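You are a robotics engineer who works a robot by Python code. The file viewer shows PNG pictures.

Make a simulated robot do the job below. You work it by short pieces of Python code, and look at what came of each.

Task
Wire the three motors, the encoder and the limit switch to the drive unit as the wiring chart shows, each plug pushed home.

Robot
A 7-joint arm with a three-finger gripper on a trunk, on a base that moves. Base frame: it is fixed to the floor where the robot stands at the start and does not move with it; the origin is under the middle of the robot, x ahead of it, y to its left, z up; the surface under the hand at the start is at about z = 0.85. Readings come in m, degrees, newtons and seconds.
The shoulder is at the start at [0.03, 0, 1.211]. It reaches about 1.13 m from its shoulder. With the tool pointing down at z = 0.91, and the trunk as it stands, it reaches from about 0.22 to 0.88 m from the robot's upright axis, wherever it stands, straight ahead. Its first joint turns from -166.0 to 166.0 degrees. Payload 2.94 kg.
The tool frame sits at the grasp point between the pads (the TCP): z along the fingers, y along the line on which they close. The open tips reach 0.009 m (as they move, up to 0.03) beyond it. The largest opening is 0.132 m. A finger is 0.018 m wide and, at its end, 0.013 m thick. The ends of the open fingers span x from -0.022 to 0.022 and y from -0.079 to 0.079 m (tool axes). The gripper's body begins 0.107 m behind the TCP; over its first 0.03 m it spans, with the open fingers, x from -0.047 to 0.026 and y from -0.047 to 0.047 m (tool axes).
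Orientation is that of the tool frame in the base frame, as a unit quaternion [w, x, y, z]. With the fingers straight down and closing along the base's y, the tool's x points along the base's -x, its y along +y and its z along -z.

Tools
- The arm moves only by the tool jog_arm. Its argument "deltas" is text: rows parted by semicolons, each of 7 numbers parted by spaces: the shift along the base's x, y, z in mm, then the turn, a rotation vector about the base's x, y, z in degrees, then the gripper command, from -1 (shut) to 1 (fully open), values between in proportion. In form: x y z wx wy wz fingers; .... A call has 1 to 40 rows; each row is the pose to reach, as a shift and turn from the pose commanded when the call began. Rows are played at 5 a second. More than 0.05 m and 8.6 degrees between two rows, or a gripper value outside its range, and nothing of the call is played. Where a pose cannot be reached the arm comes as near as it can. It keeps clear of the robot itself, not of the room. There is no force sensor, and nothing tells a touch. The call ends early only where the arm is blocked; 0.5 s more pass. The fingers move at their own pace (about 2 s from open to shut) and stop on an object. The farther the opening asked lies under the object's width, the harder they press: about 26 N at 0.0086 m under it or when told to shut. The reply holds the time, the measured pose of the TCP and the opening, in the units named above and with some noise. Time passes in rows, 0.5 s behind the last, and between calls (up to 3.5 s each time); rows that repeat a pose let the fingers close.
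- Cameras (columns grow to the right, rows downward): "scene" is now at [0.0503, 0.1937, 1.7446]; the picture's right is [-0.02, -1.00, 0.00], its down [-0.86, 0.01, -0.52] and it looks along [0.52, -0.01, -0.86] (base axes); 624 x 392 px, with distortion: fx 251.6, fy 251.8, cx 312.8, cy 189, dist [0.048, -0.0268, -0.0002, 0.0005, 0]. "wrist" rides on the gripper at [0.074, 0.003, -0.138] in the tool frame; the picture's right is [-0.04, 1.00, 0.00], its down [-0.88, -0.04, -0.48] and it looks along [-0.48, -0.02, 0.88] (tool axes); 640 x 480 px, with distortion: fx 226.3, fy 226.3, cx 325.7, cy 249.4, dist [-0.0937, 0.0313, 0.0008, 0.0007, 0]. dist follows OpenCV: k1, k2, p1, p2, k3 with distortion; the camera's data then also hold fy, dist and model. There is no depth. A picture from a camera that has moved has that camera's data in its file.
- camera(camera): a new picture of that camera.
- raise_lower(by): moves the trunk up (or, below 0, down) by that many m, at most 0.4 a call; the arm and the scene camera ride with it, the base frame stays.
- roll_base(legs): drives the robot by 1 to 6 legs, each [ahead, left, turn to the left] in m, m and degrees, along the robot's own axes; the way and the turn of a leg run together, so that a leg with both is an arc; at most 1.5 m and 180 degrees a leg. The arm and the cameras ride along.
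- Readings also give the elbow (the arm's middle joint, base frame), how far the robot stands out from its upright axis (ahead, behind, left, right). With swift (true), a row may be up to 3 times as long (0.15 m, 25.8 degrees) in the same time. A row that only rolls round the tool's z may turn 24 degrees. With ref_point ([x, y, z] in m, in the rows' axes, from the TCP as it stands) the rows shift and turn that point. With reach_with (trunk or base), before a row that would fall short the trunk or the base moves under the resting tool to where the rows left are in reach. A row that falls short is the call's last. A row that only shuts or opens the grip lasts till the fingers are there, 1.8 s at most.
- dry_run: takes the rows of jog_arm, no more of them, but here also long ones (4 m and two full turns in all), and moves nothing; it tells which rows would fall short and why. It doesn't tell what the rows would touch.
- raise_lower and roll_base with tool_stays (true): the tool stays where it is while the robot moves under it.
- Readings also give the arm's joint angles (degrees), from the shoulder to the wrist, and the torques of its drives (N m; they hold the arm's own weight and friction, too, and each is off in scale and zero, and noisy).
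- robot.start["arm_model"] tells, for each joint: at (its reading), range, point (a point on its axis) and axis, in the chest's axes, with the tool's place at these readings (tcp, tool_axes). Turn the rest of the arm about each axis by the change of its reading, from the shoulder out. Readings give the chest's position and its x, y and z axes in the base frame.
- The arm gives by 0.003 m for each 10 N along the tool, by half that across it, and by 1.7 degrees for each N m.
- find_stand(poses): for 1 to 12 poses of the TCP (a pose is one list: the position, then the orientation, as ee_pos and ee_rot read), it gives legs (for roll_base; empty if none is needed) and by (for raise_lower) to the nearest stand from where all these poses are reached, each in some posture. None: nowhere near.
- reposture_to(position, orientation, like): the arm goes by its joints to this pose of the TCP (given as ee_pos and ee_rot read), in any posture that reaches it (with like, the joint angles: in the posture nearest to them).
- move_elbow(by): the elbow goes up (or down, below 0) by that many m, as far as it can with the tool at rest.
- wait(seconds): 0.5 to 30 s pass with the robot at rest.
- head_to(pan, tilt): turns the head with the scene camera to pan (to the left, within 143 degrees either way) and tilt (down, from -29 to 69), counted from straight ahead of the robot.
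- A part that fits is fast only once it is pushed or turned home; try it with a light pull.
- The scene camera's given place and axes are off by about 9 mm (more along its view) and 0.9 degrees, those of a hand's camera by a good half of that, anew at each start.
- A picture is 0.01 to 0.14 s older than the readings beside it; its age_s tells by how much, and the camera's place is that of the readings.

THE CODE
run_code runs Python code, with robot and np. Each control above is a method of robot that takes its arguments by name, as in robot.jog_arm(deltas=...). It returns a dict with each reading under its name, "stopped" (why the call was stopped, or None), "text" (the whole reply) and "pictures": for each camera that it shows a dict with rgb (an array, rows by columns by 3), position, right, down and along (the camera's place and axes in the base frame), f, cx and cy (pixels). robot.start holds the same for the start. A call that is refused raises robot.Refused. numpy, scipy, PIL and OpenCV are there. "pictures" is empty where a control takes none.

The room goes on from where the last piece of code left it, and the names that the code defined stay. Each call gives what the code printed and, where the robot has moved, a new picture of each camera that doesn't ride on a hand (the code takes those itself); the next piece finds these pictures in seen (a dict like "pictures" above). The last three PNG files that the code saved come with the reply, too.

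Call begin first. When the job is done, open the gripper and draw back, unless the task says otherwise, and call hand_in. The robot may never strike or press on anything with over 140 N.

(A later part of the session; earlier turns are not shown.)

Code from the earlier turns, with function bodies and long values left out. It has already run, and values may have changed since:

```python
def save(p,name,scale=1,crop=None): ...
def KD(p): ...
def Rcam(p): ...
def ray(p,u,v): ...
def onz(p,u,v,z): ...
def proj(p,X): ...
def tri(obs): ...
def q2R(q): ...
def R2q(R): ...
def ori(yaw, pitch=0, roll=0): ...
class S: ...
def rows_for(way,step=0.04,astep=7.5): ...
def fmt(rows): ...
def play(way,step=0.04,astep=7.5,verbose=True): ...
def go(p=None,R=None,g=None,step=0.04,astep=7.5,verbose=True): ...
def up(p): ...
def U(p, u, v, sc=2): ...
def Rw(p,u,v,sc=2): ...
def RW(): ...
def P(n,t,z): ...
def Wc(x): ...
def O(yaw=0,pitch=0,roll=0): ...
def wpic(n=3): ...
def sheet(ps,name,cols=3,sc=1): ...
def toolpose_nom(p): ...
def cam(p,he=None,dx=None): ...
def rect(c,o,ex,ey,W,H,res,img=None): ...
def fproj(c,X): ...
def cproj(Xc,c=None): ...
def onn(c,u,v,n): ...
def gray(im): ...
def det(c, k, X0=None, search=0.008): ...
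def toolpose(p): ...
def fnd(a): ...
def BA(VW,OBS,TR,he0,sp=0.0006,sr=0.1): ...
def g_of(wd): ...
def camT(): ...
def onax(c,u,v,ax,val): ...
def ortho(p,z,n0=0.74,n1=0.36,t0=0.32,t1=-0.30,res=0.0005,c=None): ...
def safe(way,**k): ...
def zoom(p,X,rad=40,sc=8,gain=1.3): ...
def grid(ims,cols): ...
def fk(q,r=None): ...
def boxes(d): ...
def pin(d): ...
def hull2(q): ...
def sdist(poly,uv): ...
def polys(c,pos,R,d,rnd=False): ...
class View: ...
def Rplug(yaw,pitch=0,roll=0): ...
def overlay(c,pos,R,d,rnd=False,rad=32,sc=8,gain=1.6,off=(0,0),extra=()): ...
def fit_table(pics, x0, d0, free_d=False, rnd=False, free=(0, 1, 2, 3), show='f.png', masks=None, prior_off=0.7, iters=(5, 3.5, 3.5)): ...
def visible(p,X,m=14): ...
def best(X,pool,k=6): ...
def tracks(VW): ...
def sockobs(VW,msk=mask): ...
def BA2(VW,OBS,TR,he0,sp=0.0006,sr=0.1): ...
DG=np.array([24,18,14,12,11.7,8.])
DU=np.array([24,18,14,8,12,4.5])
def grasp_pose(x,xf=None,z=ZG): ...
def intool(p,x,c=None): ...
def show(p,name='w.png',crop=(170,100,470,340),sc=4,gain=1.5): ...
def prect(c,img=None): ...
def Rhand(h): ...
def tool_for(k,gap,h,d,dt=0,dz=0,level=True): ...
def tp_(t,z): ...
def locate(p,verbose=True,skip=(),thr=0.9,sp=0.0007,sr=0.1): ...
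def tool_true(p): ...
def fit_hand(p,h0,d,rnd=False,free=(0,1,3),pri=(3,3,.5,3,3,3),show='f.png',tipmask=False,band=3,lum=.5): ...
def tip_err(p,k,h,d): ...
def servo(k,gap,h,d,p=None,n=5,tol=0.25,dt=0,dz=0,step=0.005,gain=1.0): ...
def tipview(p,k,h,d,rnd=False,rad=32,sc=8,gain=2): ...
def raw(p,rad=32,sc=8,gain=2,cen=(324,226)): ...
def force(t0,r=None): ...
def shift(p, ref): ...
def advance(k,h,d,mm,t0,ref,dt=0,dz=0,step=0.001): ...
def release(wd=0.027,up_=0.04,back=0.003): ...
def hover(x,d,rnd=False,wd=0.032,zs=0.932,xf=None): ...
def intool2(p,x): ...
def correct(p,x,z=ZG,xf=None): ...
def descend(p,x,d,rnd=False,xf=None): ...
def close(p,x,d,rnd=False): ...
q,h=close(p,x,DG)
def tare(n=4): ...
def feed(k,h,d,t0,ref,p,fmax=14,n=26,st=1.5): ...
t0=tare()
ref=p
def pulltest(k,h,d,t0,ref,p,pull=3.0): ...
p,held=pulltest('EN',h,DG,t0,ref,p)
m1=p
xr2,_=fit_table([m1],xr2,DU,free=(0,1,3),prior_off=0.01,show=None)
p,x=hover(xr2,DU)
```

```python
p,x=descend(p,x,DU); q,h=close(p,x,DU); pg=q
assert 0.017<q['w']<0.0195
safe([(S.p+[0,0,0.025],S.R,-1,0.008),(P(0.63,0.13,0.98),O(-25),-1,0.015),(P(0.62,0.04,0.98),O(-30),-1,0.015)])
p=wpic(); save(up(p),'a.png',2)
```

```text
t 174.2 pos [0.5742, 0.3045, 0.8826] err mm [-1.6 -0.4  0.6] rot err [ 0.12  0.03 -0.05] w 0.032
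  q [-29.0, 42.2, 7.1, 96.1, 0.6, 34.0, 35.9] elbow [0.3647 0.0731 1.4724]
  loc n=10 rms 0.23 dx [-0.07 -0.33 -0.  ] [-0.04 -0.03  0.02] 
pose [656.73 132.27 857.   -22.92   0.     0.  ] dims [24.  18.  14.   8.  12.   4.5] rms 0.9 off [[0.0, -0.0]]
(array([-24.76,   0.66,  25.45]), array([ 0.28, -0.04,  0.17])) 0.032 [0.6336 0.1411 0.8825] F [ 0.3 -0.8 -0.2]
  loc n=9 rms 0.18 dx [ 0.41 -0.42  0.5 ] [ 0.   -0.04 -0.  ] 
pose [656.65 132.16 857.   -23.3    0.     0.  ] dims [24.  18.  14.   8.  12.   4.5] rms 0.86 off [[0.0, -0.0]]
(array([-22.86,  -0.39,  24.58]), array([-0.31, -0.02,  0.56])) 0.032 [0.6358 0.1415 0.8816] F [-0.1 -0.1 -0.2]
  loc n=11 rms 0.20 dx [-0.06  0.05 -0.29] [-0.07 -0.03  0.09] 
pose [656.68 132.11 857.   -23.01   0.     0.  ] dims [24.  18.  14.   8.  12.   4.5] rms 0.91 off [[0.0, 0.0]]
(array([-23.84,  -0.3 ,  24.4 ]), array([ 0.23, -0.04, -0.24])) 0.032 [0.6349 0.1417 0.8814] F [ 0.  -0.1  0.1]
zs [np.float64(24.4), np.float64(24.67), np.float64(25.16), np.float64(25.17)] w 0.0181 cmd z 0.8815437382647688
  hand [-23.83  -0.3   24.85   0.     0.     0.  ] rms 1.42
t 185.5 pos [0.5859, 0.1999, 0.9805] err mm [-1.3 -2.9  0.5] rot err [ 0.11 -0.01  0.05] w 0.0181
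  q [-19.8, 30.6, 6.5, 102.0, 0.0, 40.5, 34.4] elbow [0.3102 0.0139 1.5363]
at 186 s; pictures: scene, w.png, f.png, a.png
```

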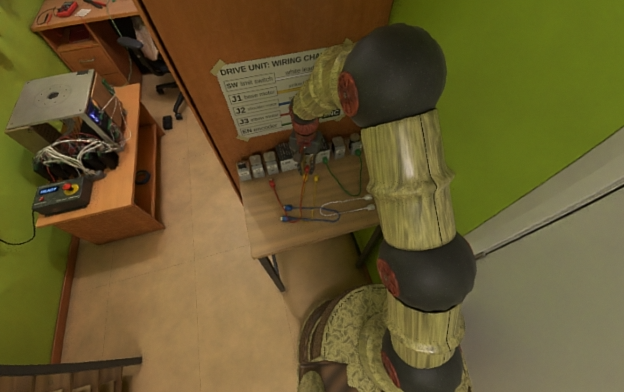

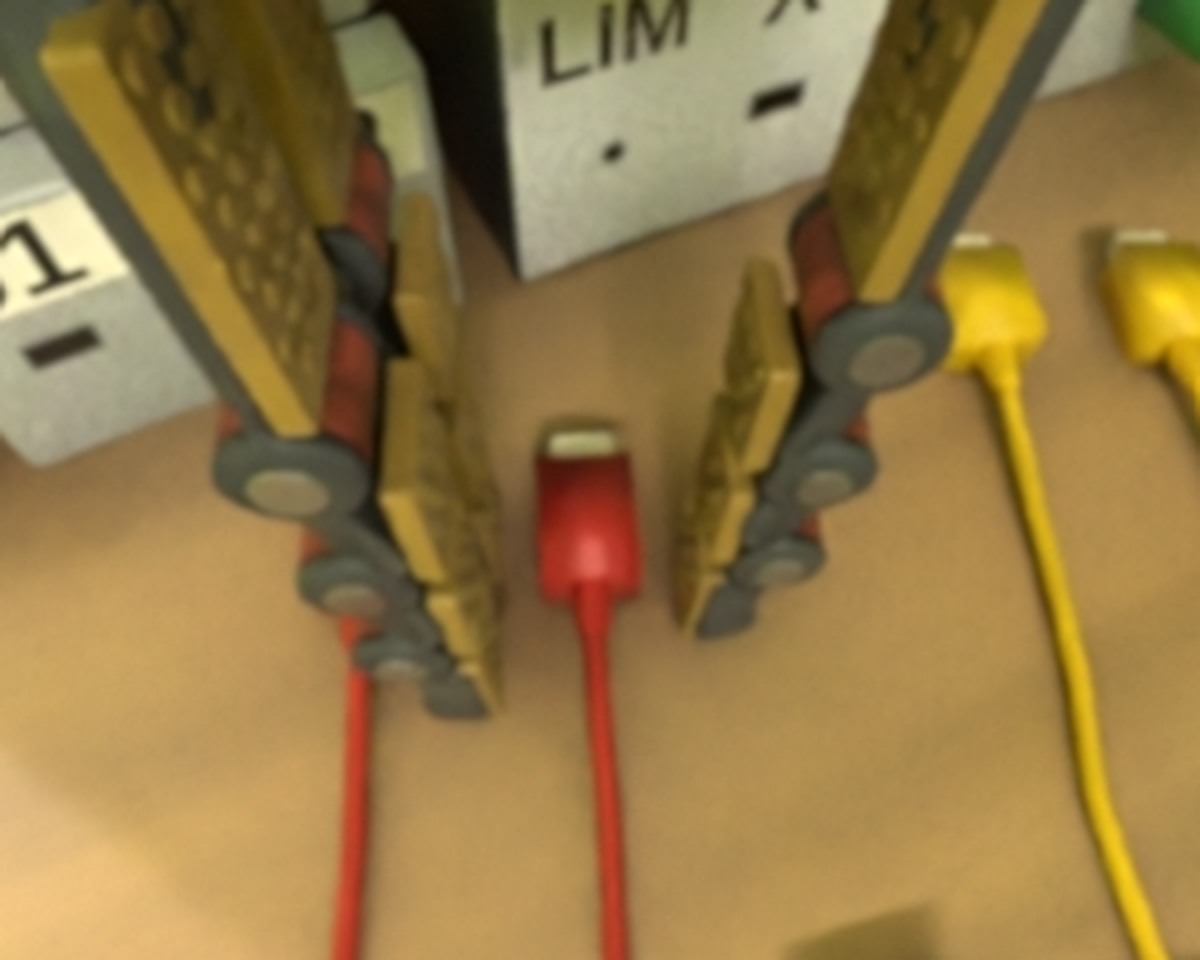

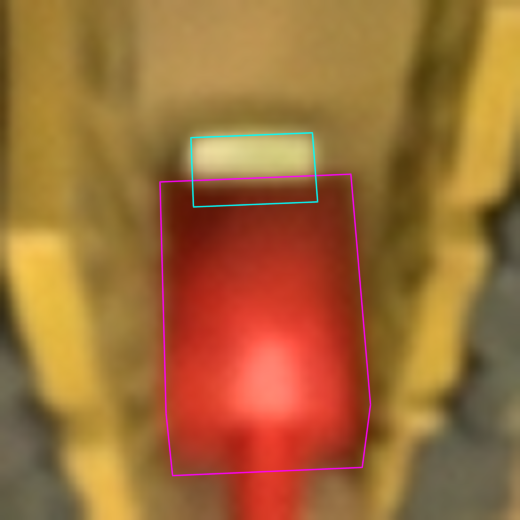

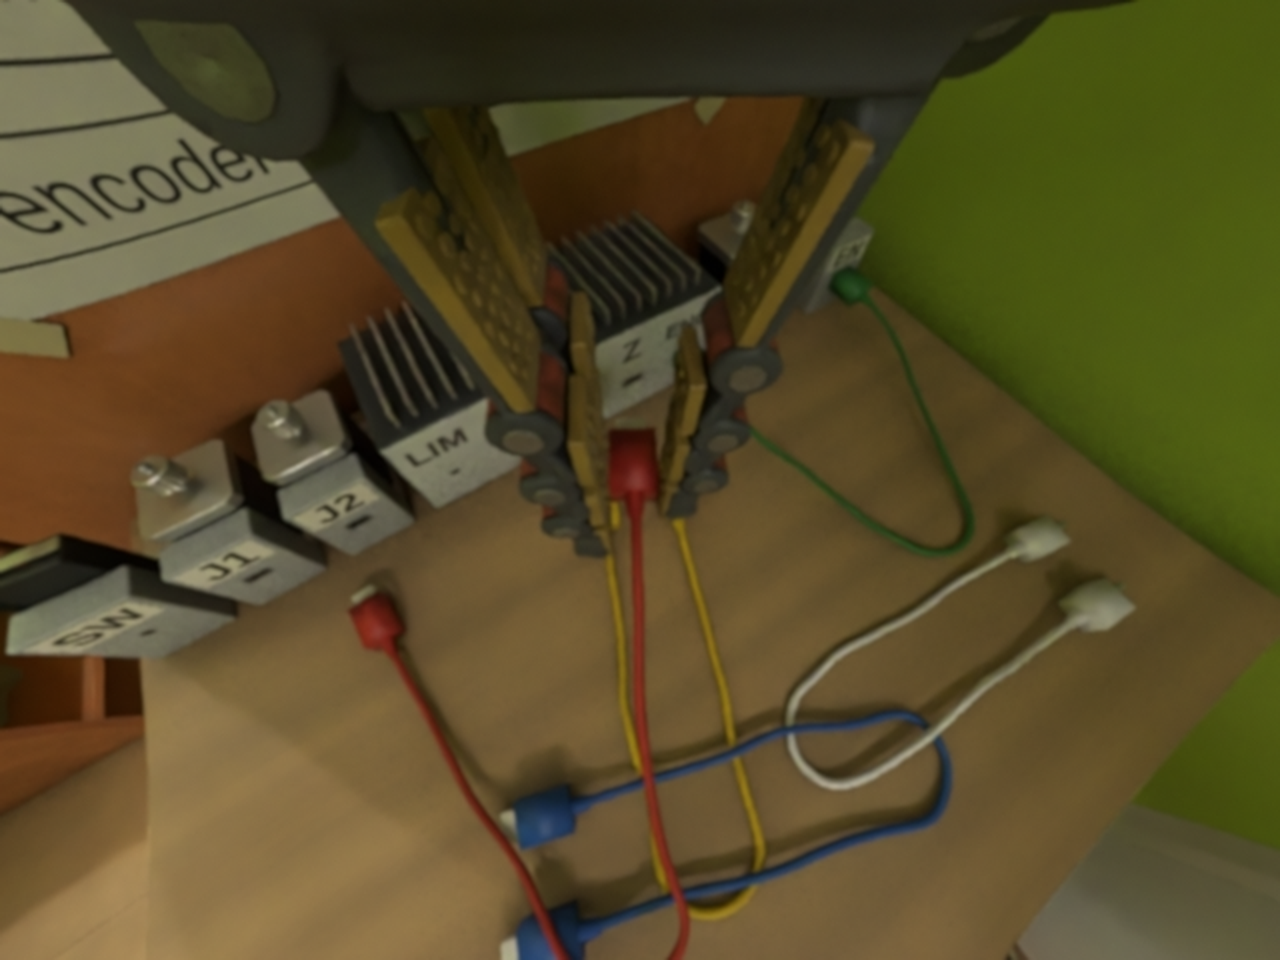

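```python
tp,tR=tool_for('J3',20,h,DU); print(Wc(tp))
safe([(P(0.645,-0.06,0.97),O(-25),-1,0.015),(P(0.655,-0.125,0.935),O(-5),-1,0.012),(tp,tR,-1,0.008)])
p=locate(wpic(),2); fit_hand(p,h,DU,free=(0,)); print(tip_err(p,'J3',h,DU)); save(up(p),'a.png',2)
```

```text
[ 0.6605 -0.1319  0.9049]
t 190.6 pos [0.6692, 0.0472, 0.9074] err mm [-2.6 -0.6  2.5] rot err [ 0.02 -0.11 -0.19] w 0.0181
  q [-4.1, 41.0, 8.3, 92.0, 0.0, 38.3, -10.9] elbow [ 0.367  -0.0756  1.4721]
  loc n=12 rms 0.18 dx [ 0.64 -0.75 -0.58] [-0.09  0.01 -0.05] LIMs Xs Xl Ys Yl Zs Zl ENCll J3s J3lr ENl ENlr
  hand [-23.44  -0.3   24.85   0.     0.     0.  ] rms 1.20
(array([-22.2126,  -0.905 ,   1.0372]), array([-0.302 ,  0.0706, -0.0159]))
at 191 s; pictures: scene, f.png, a.png
```

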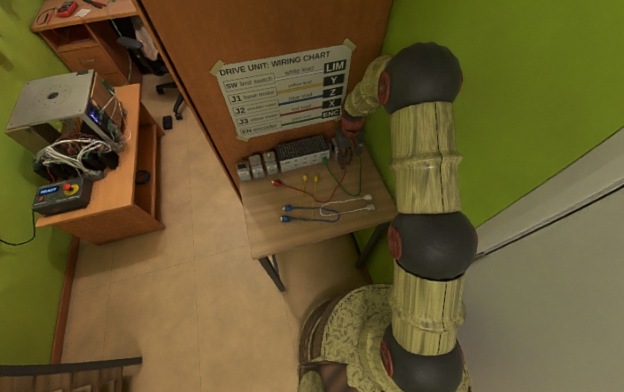

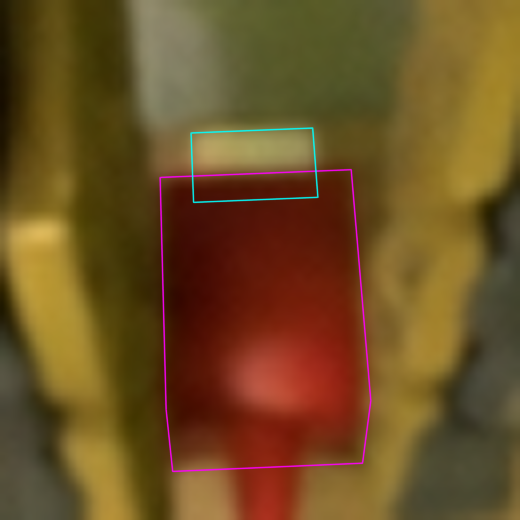

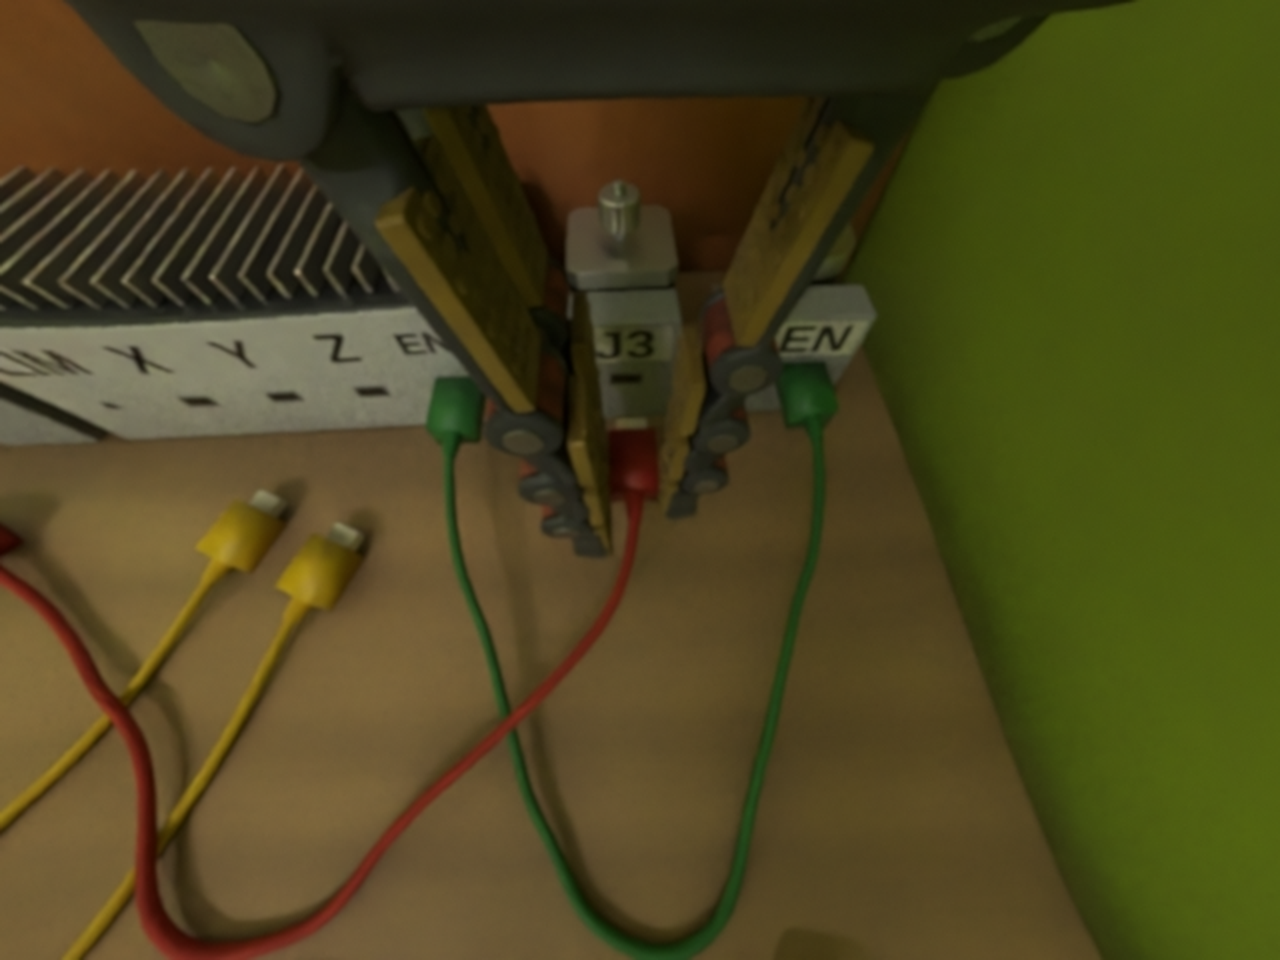

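```python
h[0]=-23.65
def align(k,h,d,p,rnd=False,gain=2.5):
    p=servo(k,8,h,d,p,n=1); p=servo(k,3,h,d,p,tol=0.3,gain=0.7); t0=tare()
    save(np.hstack([tipview(p,k,h,d,rnd,gain=gain),raw(p,gain=gain)]),'b.png'); return p,t0
p,t0=align('J3',h,DU,p); ref=p
p,ok=feed('J3',h,DU,t0,ref,p,st=1.2)
```

```text
tip [-22.4   -0.9    1.04] ang [-0.3   0.07 -0.02] tq [0.69, -42.36, -22.3, -9.43, 0.1, -0.04, -0.03]
  tip [-6.86 -0.38 -0.49] ang [-0.27  0.03 -0.04] tq [1.58, -43.82, -22.76, -9.27, 0.13, -0.06, 0.02]
  tip [-6.86 -0.38 -0.49] ang [-0.27  0.03 -0.04] tq [1.58, -43.82, -22.76, -9.27, 0.13, -0.06, 0.02]
  tip [-4.64 -0.07 -0.34] ang [-0.28  0.05 -0.03] tq [0.79, -43.34, -22.0, -10.22, 0.12, -0.04, -0.02]
  tip [-4.01  0.08  0.34] ang [-0.29  0.05 -0.04] tq [0.47, -43.47, -22.46, -9.7, 0.12, -0.02, 0.13]
  tip [-2.71  0.64  0.56] ang [-0.27  0.09 -0.  ] tq [1.18, -43.1, -21.95, -9.68, 0.11, -0.03, 0.09]
  tip [-2.92 -0.38 -0.32] ang [-0.27  0.06 -0.04] tq [0.91, -43.46, -22.37, -9.05, 0.14, -0.16, 0.02]
  tip [-2.9  -0.41 -0.31] ang [-0.27  0.07 -0.03] tq [0.58, -43.7, -22.77, -9.8, 0.17, -0.02, 0.08]
  adv 1.2 tip [-1.61  0.21 -0.09] ang [-0.25  0.02 -0.01] F [ 0.2 -0.2  0.3] slip px 0.05 w 0.0181 cmd [ 680.4 -130.7  904.2]
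  adv 1.2 tip [-0.53 -0.1   0.05] ang [-0.25  0.08 -0.01] F [-0.1 -0.2  1.4] slip px -0.03 w 0.0181 cmd [ 681.6 -130.7  904.2]
  adv 1.2 tip [0.31 0.35 0.06] ang [-0.28  0.   -0.02] F [0.9 0.5 1.3] slip px -0.04 w 0.0181 cmd [ 682.8 -130.7  904.2]
  adv 1.2 tip [1.22 0.58 0.14] ang [-0.35  0.   -0.12] F [ 2.1  0.8 -0.5] slip px -0.13 w 0.0181 cmd [ 684.  -130.7  904.2]
  adv 1.2 tip [1.78 0.28 0.09] ang [-0.24 -0.1  -0.  ] F [ 4.1 -0.5 -1.4] slip px -0.15 w 0.0181 cmd [ 685.2 -130.7  904.2]
  adv 1.2 tip [2.12 0.29 0.08] ang [-0.32 -0.3  -0.02] F [4.9 0.5 0.3] slip px -0.1 w 0.0181 cmd [ 686.4 -130.7  904.2]
  adv 1.2 tip [2.99 0.27 0.08] ang [-0.27 -0.2  -0.01] F [ 5.9  0.3 -0.8] slip px -0.44 w 0.0181 cmd [ 687.6 -130.7  904.2]
  adv 1.2 tip [3.49 0.28 0.04] ang [-0.3  -0.28 -0.04] F [ 7.3  0.3 -0.9] slip px -0.44 w 0.0181 cmd [ 688.8 -130.7  904.2]
  adv 1.2 tip [3.96 0.3  0.08] ang [-0.3  -0.53 -0.02] F [ 8.  -0.1 -0.5] slip px -0.8 w 0.0181 cmd [ 690.  -130.7  904.2]
  adv 1.2 tip [6.88 0.08 0.05] ang [-0.24 -0.25  0.03] F [ 6.  -0.7 -1.1] slip px -0.55 w 0.0181 cmd [ 691.2 -130.7  904.2]
  adv 1.2 tip [7.33 0.09 0.02] ang [-0.29 -0.29 -0.02] F [ 6.3 -0.3 -2. ] slip px -0.38 w 0.0181 cmd [ 692.4 -130.7  904.2]
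  adv 1.2 tip [ 7.81  0.14 -0.11] ang [-0.25 -0.38 -0.02] F [ 8.2 -0.3 -2.1] slip px -0.33 w 0.0181 cmd [ 693.6 -130.7  904.2]
  adv 1.2 tip [ 7.88  0.14 -0.4 ] ang [-0.15 -0.63  0.03] F [11.2 -0.8 -1.5] slip px -0.29 w 0.0181 cmd [ 694.8 -130.7  904.2]
  adv 1.2 tip [ 7.9   0.12 -0.47] ang [-0.09 -0.85  0.07] F [13.1 -1.1 -0.9] slip px -0.25 w 0.0181 cmd [ 696.  -130.7  904.2]
  adv 1.2 tip [ 8.02  0.11 -0.69] ang [-0.12 -1.07  0.04] F [15.1 -0.1  0.4] slip px -0.22 w 0.0181 cmd [ 697.2 -130.7  904.2]
at 216 s; pictures: scene, b.png, a.png
```

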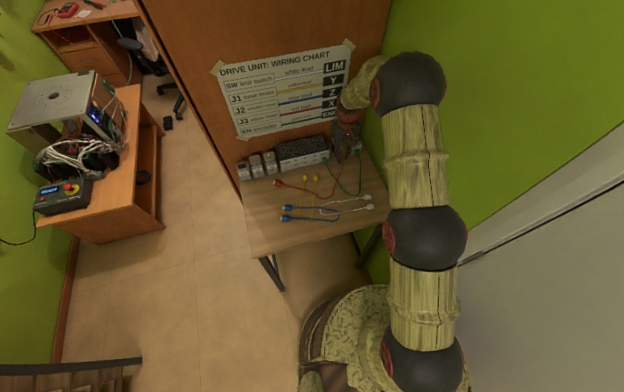

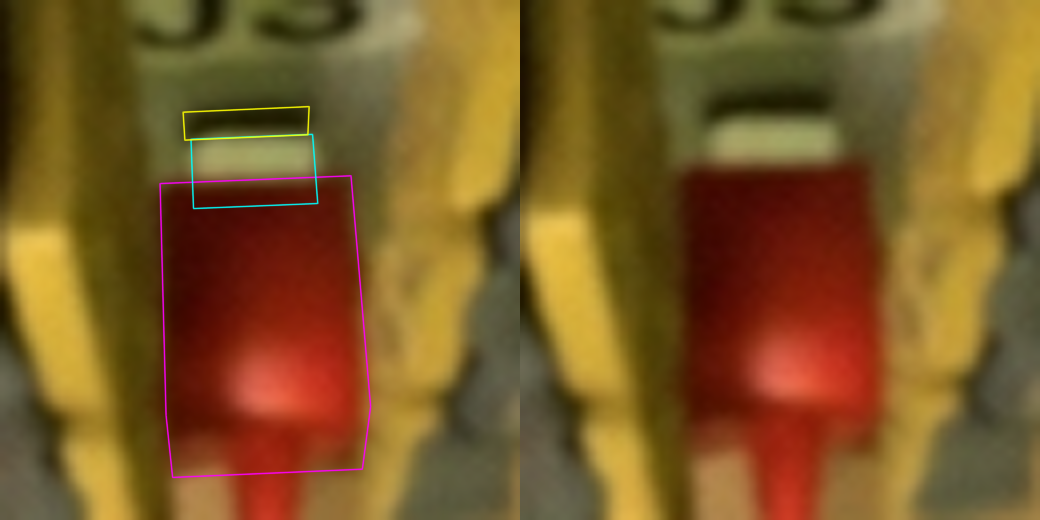

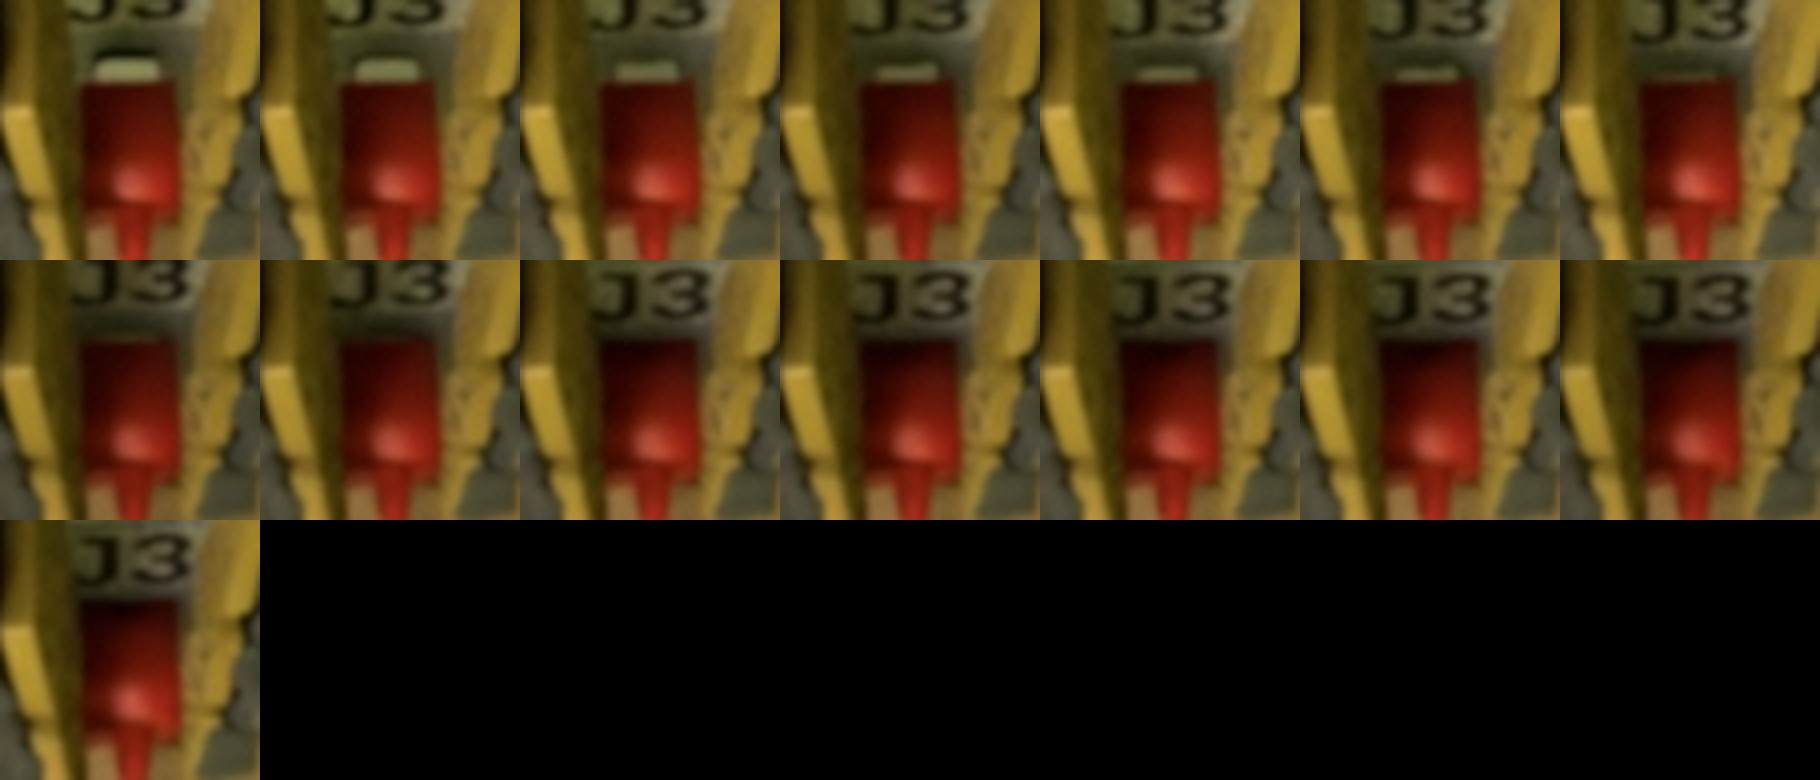

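```python
p,held=pulltest('J3',h,DU,t0,ref,p); assert held
release(0.026)
safe([(P(0.64,-0.08,0.97),O(0),S.g),(P(0.63,0.10,0.97),O(0,-8),1)]); robot.wait(seconds=1.5)
p=locate(wpic()); m1=p; save(np.clip(ortho(p,0.857,c=p['cam'])*1.3,0,255).astype(np.uint8),'a.png')
safe([(P(0.63,0.14,0.92),O(0,15),1)]); m2=locate(wpic()); save(up(m2),'b.png',2)
```

```text
adv -7.5 tip [ 7.93  0.11 -0.52] ang [-0.11 -0.14 -0.04] F [ 1.2 -0.4  2.7] slip px -0.39 w 0.0181 cmd [ 689.7 -130.7  904.2]
  adv -1.0 tip [ 7.82  0.11 -0.5 ] ang [ 0.   -0.06  0.  ] F [-2.1 -0.7  2.6] slip px -0.41 w 0.0181 cmd [ 688.7 -130.7  904.2]
  adv -1.0 tip [ 7.85  0.09 -0.49] ang [0.05 0.26 0.01] F [-4.5 -0.5  2.4] slip px -0.27 w 0.0181 cmd [ 687.7 -130.7  904.2]
pull -4.5 held True
  adv 6.2 tip [ 7.85  0.09 -0.58] ang [-0.06 -0.58  0.06] F [ 7.  -0.8 -1. ] slip px -0.34 w 0.0181 cmd [ 693.9 -130.7  904.2]
  adv -3.9 tip [ 7.89  0.09 -0.56] ang [ 0.03 -0.3   0.07] F [ 2.2 -0.6  0.5] slip px -0.4 w 0.0181 cmd [ 690.  -130.7  904.2]
t 225.2 pos [0.6865, 0.0522, 0.9447] err mm [-0.9 -1.1  0.5] rot err [ 0.02 -0.11  0.04] w 0.0263
  q [-4.5, 39.9, 7.0, 89.2, -0.1, 43.4, -10.8] elbow [ 0.3577 -0.0733  1.4866]
t 227.1 pos [0.5808, 0.2604, 0.9698] err mm [-0.2 -2.9 -0.2] rot err [ 0.23  0.24 -0.07] w 0.1276
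  q [-24.6, 36.4, 7.9, 90.9, 1.9, 52.4, 8.0] elbow [0.3424 0.0455 1.5035]
  loc n=15 rms 0.12 dx [ 0.54 -0.26 -0.16] [ 0.02 -0.02  0.06] 
t 230.5 pos [0.5704, 0.2999, 0.9202] err mm [ 0.  -2.   0.2] rot err [ 0.19  0.07 -0.15] w 0.1316
  q [-30.6, 28.7, 16.7, 103.6, -13.3, 16.5, 27.7] elbow [0.3145 0.071  1.5178]
  loc n=14 rms 0.16 dx [ 0.46 -0.15  0.42] [ 0.03 -0.03  0.03]
at 231 s; pictures: scene, a.png, b.png
```

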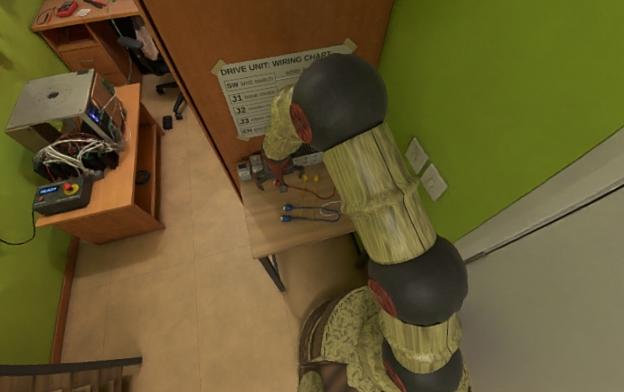

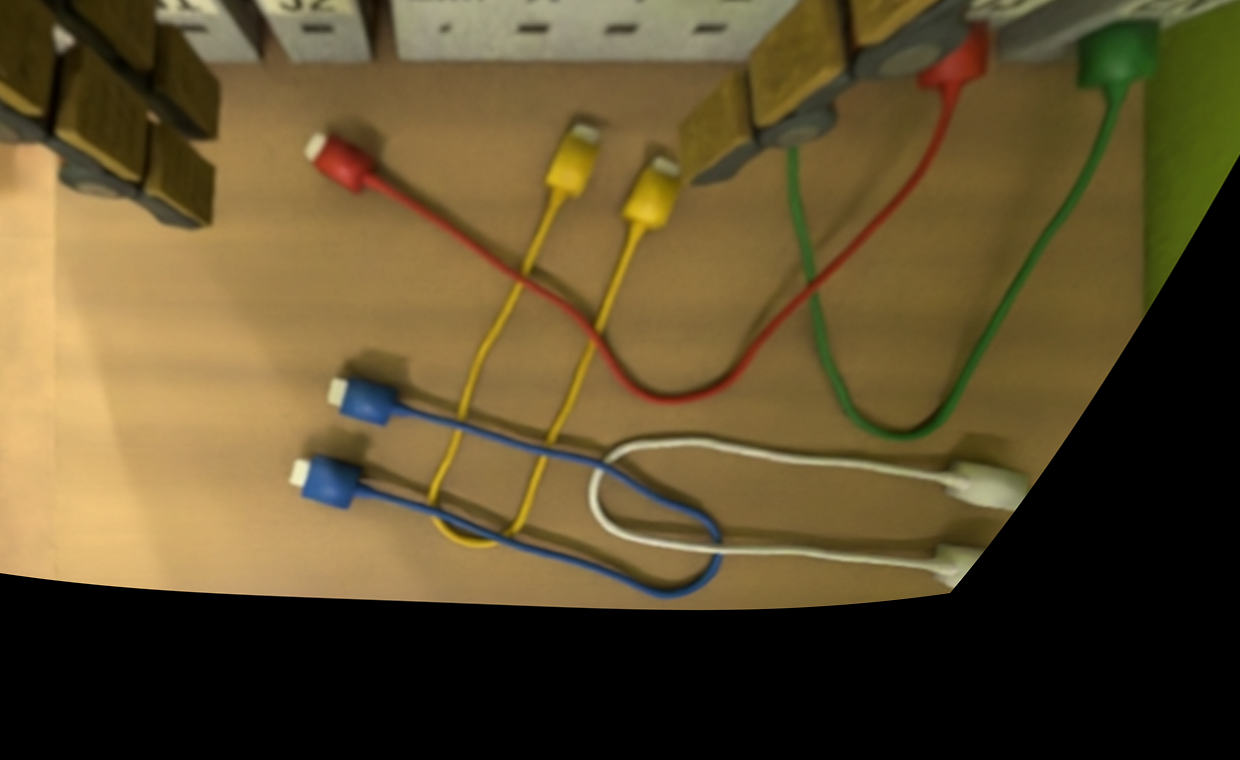

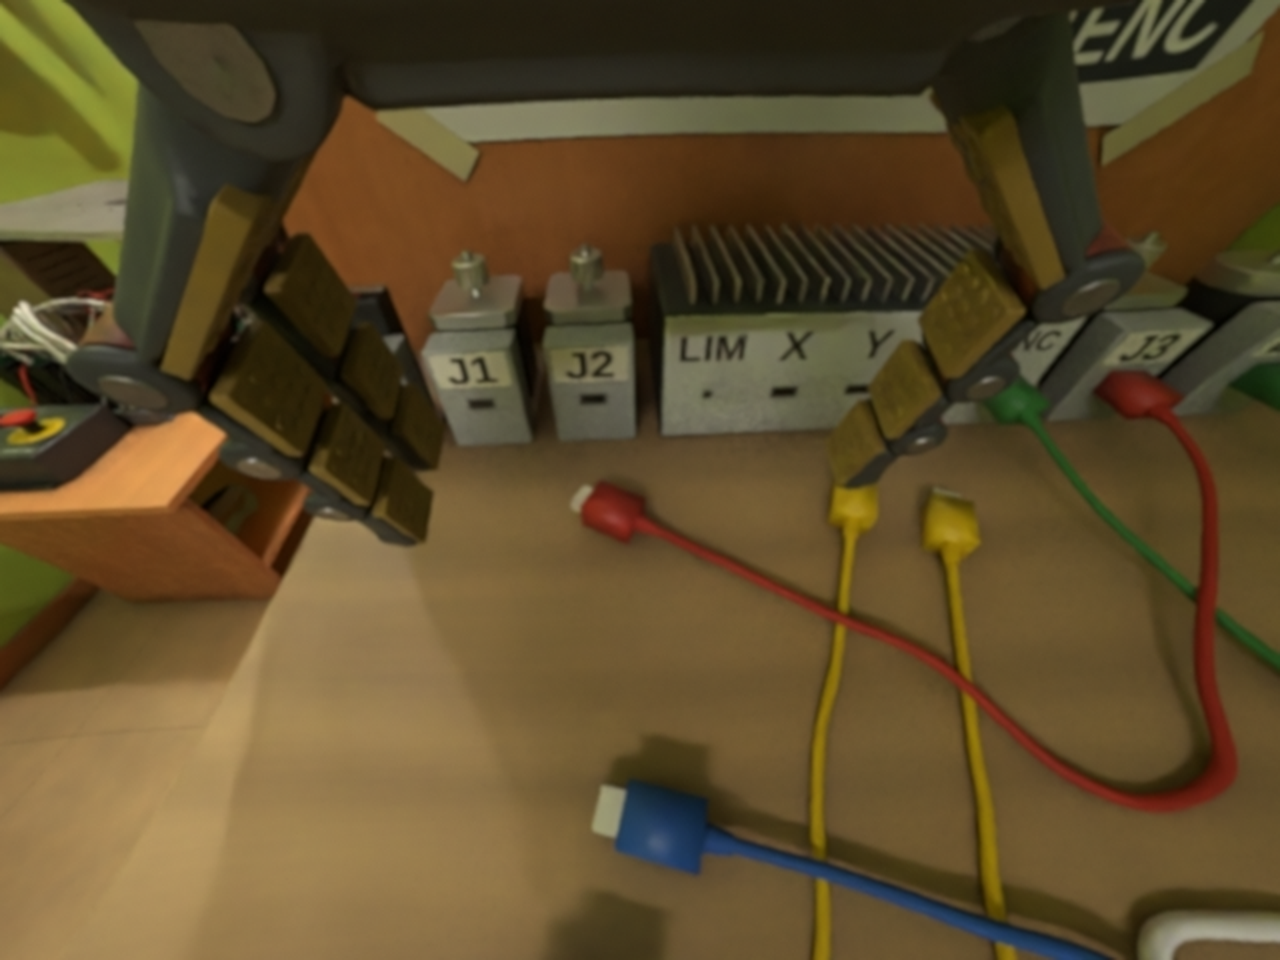

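```python
xr1,_=fit_table([m1,m2],[665,158,857,60,0,0],DU,free=range(6),prior_off=0.2,show='a.png')
xr1[2:]=[857,xr1[3],0,0]
safe([(P(0.63,0.14,0.95),O(0,0),g_of(0.032))]); robot.wait(seconds=1.5)
p,x=hover(xr1,DU)
```

```text
pose [665.9  158.33 854.42  59.56   0.88  -0.34] dims [24.  18.  14.   8.  12.   4.5] rms 1.04 off [[0.14, -0.72], [-0.09, 0.17]]
t 232.5 pos [0.5703, 0.3003, 0.9509] err mm [-0.1 -1.6  0.9] rot err [0.33 0.16 0.15] w 0.0448
  q [-28.8, 33.9, 10.3, 95.2, 0.5, 40.3, 13.0] elbow [0.3298 0.0633 1.5117]
t 236.1 pos [0.5936, 0.3045, 0.9325] err mm [-0.1 -1.7  0.5] rot err [ 0.25  0.05 -0.04] w 0.0323
  q [-28.2, 37.2, 10.9, 90.7, 0.4, 40.8, -47.0] elbow [0.3504 0.0652 1.49  ]
t 237.8 pos [0.5927, 0.3053, 0.903] err mm [-1.  -0.9  1.2] rot err [ 0.18  0.14 -0.04] w 0.0323
  q [-28.2, 39.4, 12.0, 89.9, 0.4, 38.5, -47.0] elbow [0.3611 0.0682 1.4702]
  loc n=12 rms 0.24 dx [ 0.54 -1.21  0.09] [-0.01 -0.    0.13] 
pose [663.83 158.04 857.    60.16   0.     0.  ] dims [24.  18.  14.   8.  12.   4.5] rms 0.73 off [[-0.0, -0.0]]
(array([-24.43,   0.99,  46.15]), array([ 0.25,  0.08, -0.58])) 0.0322 [0.6525 0.1363 0.9031]
at 238 s; pictures: scene, a.png, f.png, w.png
```

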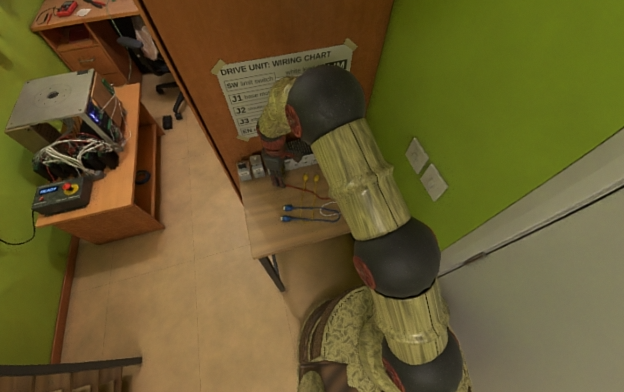

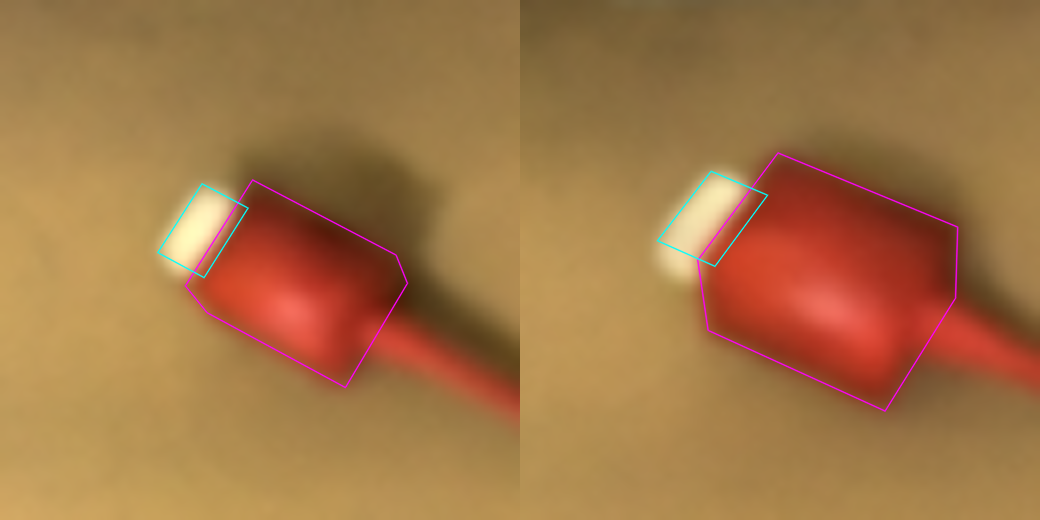

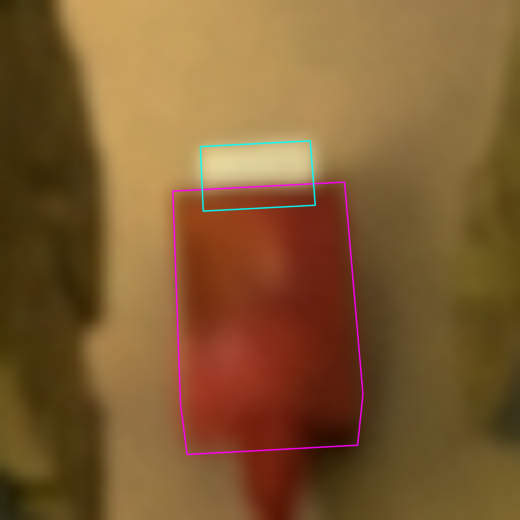

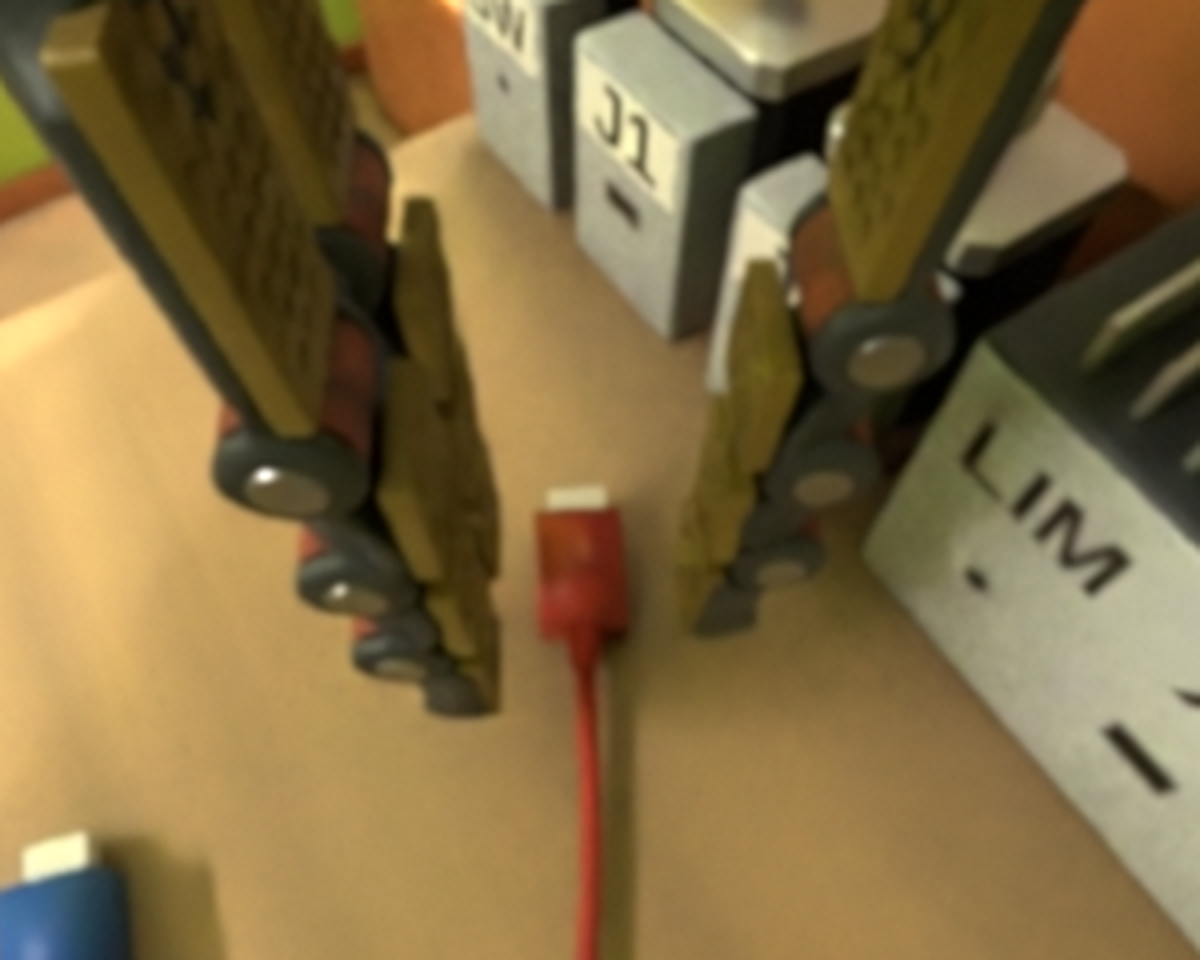

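```python
p,x=descend(p,x,DU); q,h=close(p,x,DU); pg=q
assert 0.017<q['w']<0.0195
gp,gR=grasp_pose([614,-42,857,0])
safe([(S.p+[0,0,0.025],S.R,-1,0.008),(P(0.645,0.11,0.96),O(50),-1,0.015),(P(0.64,0.03,0.985),O(25),-1,0.015),(P(0.63,-0.04,0.98),O(0),-1,0.015),(gp+[0,0,0.06],gR,-1,0.012)],astep=5)
p=wpic(); save(up(p),'a.png',2)
```

```text
t 239.3 pos [0.5923, 0.3052, 0.8803] err mm [-0.3 -2.  -0.2] rot err [ 0.19 -0.03 -0.13] w 0.0324
  q [-28.5, 40.8, 13.0, 89.6, 0.0, 36.0, -46.9] elbow [0.3716 0.0716 1.4601]
  loc n=9 rms 0.14 dx [ 0.17 -0.48  0.08] [-0.06 -0.01  0.13] 
pose [664.07 157.73 857.    59.56   0.     0.  ] dims [24.  18.  14.   8.  12.   4.5] rms 1.0 off [[-0.0, 0.0]]
(array([-23.9 ,  -0.99,  23.98]), array([-0.2 ,  0.11,  0.55])) 0.0324 [0.6512 0.1375 0.8809] F [ 0.2  0.2 -1. ]
zs [np.float64(23.98), np.float64(23.93), np.float64(23.87), np.float64(23.84)] w 0.0181 cmd z 0.8804921700136171
  hand [-23.64  -0.3   23.9    0.     0.     0.  ] rms 1.57
t 249.6 pos [0.5795, 0.1144, 0.9427] err mm [-0.7 -1.8  0.9] rot err [ 0.13 -0.1   0.15] w 0.0181
  q [-11.7, 27.2, 16.3, 101.9, 0.1, 34.3, -3.9] elbow [ 0.3171 -0.0258  1.5322]
at 250 s; pictures: scene, w.png, f.png, a.png
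```

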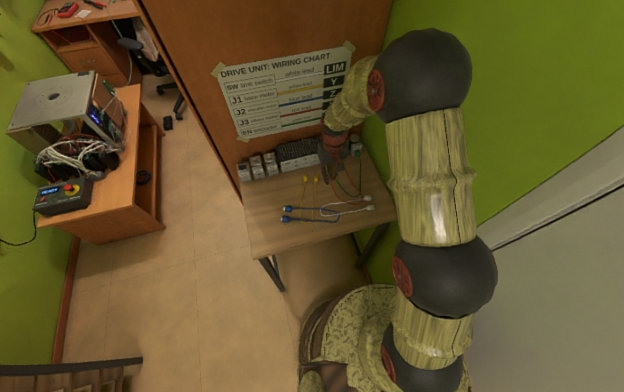

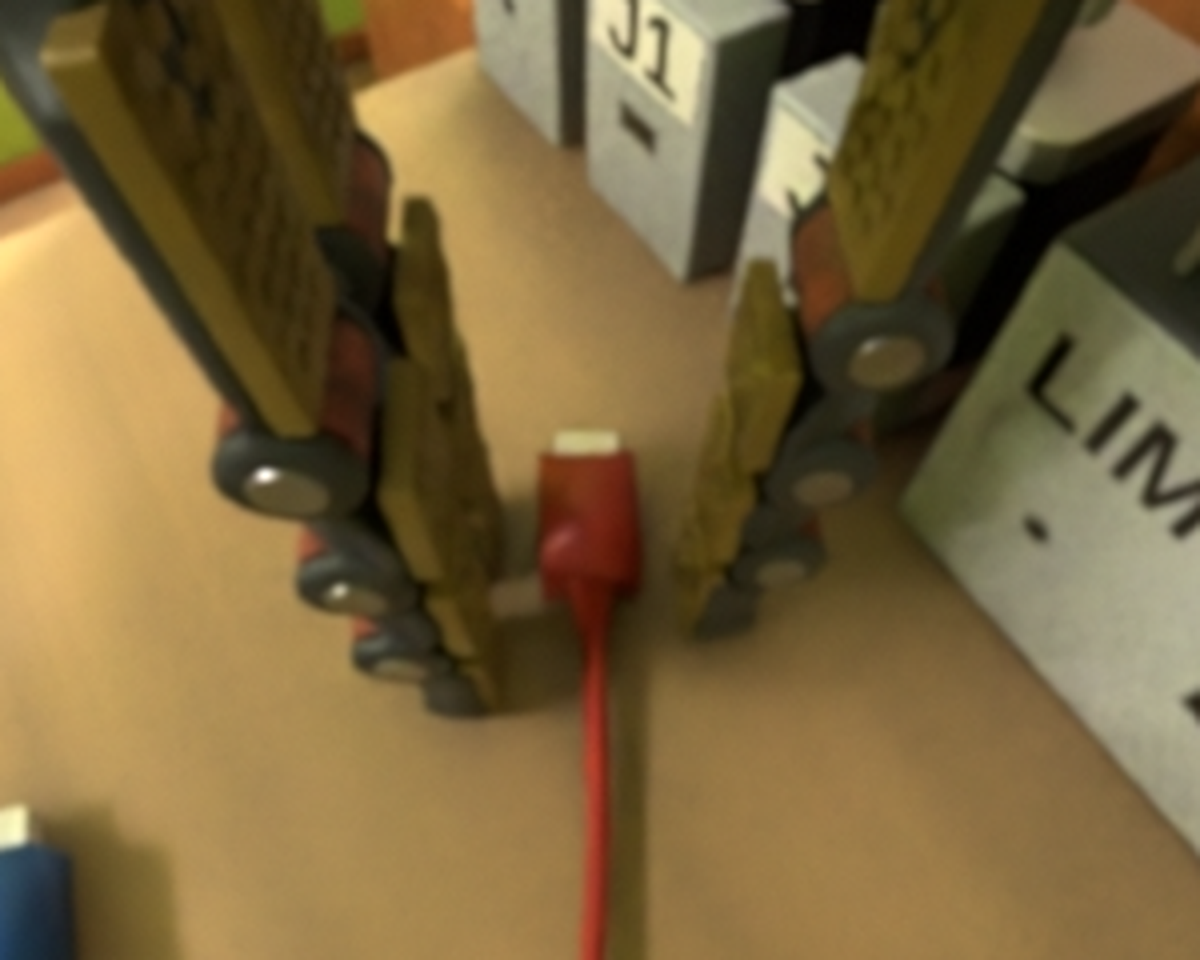

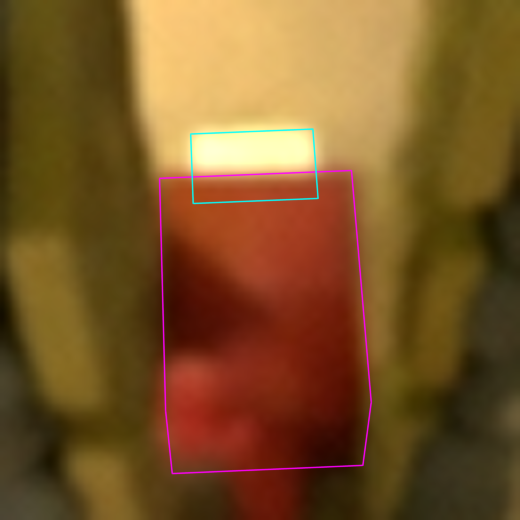

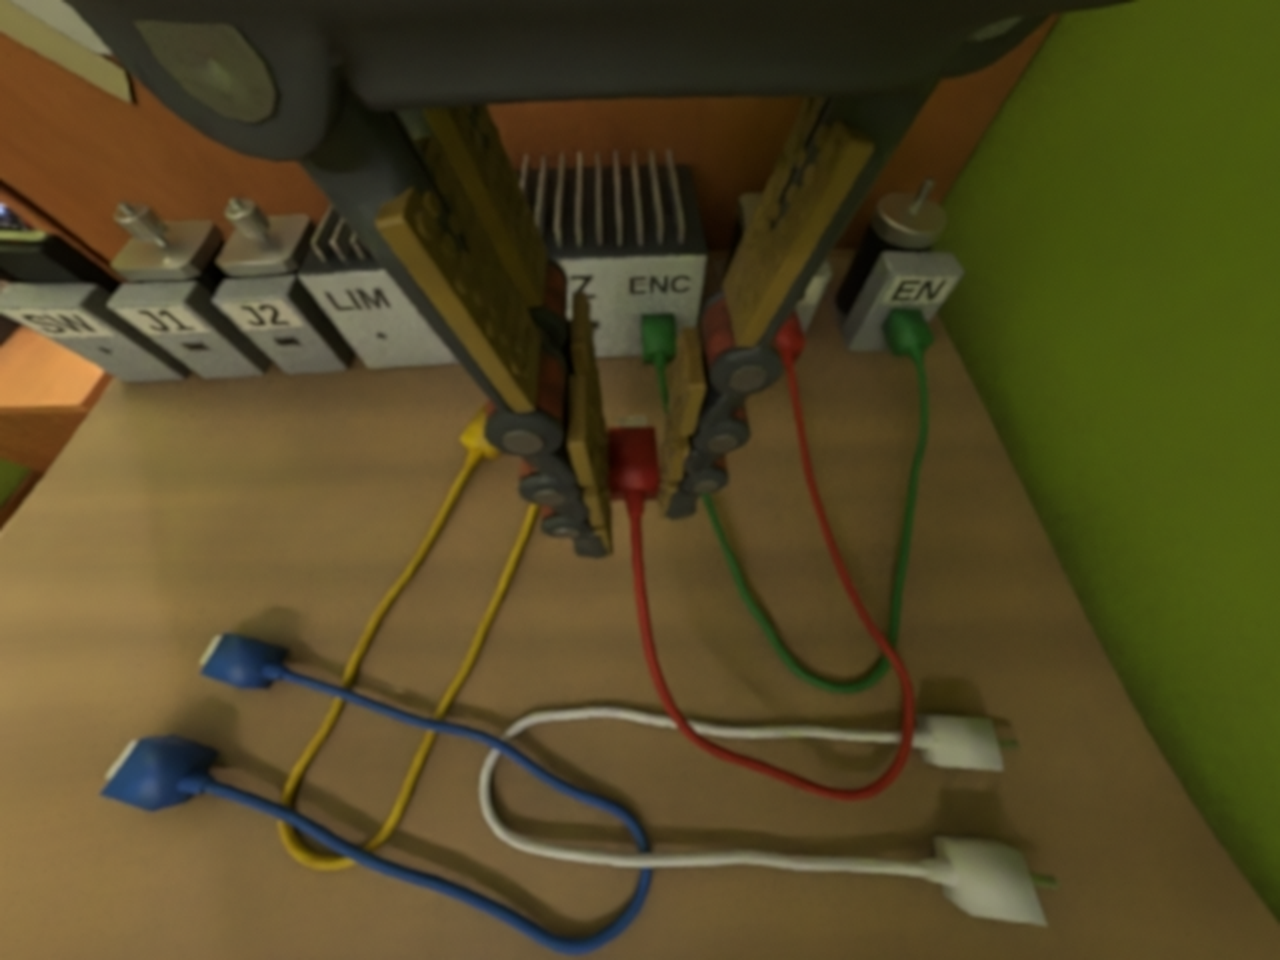

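```python
safe([(gp+[0,0,0.012],gR,-1,0.008)]); p=locate(wpic()); tp,tR=tool_true(p); t0=tare(2)
tgt=gp.copy(); tgt[2]=0.857+h[2]/1e3+0.0007
safe([(S.p+tgt-tp,S.R,-1,0.003)]); p=locate(wpic()); print(Wc(tool_true(p)[0]),force(t0))
release(0.028,back=0)
safe([(P(0.62,0.0,0.94),O(0),g_of(0.032))])
p=locate(wpic()); save(up(p),'a.png',2)
xy1=np.array([671,30,857,-22,0,0.])
p,x=hover(xy1,DU)
```

```text
t 251.6 pos [0.5792, 0.1145, 0.8941] err mm [-1.  -1.7  0.3] rot err [ 0.13 -0.1   0.15] w 0.0181
  q [-11.7, 31.0, 18.5, 100.5, 0.2, 29.7, -3.9] elbow [ 0.3395 -0.0277  1.5009]
  loc n=17 rms 0.09 dx [ 0.58  0.01 -0.42] [-0.01  0.03 -0.01] 
t 254.4 pos [0.5799, 0.1142, 0.8814] err mm [-1.  -3.3  0.2] rot err [ 0.13 -0.1   0.15] w 0.0181
  q [-11.8, 32.2, 19.0, 99.9, 0.2, 28.6, -3.8] elbow [ 0.3489 -0.03    1.4957]
  loc n=14 rms 0.13 dx [ 0.71  0.46 -0.57] [-0.07  0.05  0.04] 
[ 0.5894 -0.0423  0.8815] [0.2 0.3 0.9]
t 258.6 pos [0.5704, 0.1137, 0.9238] err mm [-0.9 -1.1  2.6] rot err [ 0.13 -0.1   0.15] w 0.028
  q [-11.8, 27.7, 18.1, 102.3, 0.1, 31.7, -3.7] elbow [ 0.3209 -0.0278  1.5227]
t 259.6 pos [0.5965, 0.1628, 0.9408] err mm [-1.3 -1.5  0.8] rot err [0.   0.   0.04] w 0.032
  q [-16.0, 30.1, 15.9, 97.0, 0.0, 36.9, 0.6] elbow [ 0.3326 -0.0033  1.5155]
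  loc n=19 rms 0.13 dx [ 0.28 -0.44  0.04] [-0.11  0.02  0.  ] 
t 261.2 pos [0.6153, 0.208, 0.9326] err mm [-0.2 -1.8  0.6] rot err [-0.11  0.01 -0.13] w 0.032
  q [-19.6, 33.9, 15.0, 92.0, -0.1, 38.8, 26.4] elbow [0.3451 0.0175 1.4966]
t 263.0 pos [0.6142, 0.2084, 0.9026] err mm [-1.3 -1.4  0.8] rot err [ 0.    0.   -0.02] w 0.032
  q [-19.6, 36.1, 16.2, 91.2, -0.1, 36.1, 26.3] elbow [0.3622 0.0156 1.4814]
  loc n=17 rms 0.15 dx [-0.07 -0.18 -0.26] [-0.04 -0.01  0.07] 
pose [669.79  28.78 857.   -24.05   0.     0.  ] dims [24.  18.  14.   8.  12.   4.5] rms 1.04 off [[-0.0, 0.0]]
(array([-24.13,   0.25,  45.22]), array([-0.04,  0.1 ,  2.1 ])) 0.032 [0.6473 0.0376 0.9022]
at 263 s; pictures: scene, a.png, f.png, w.png
```

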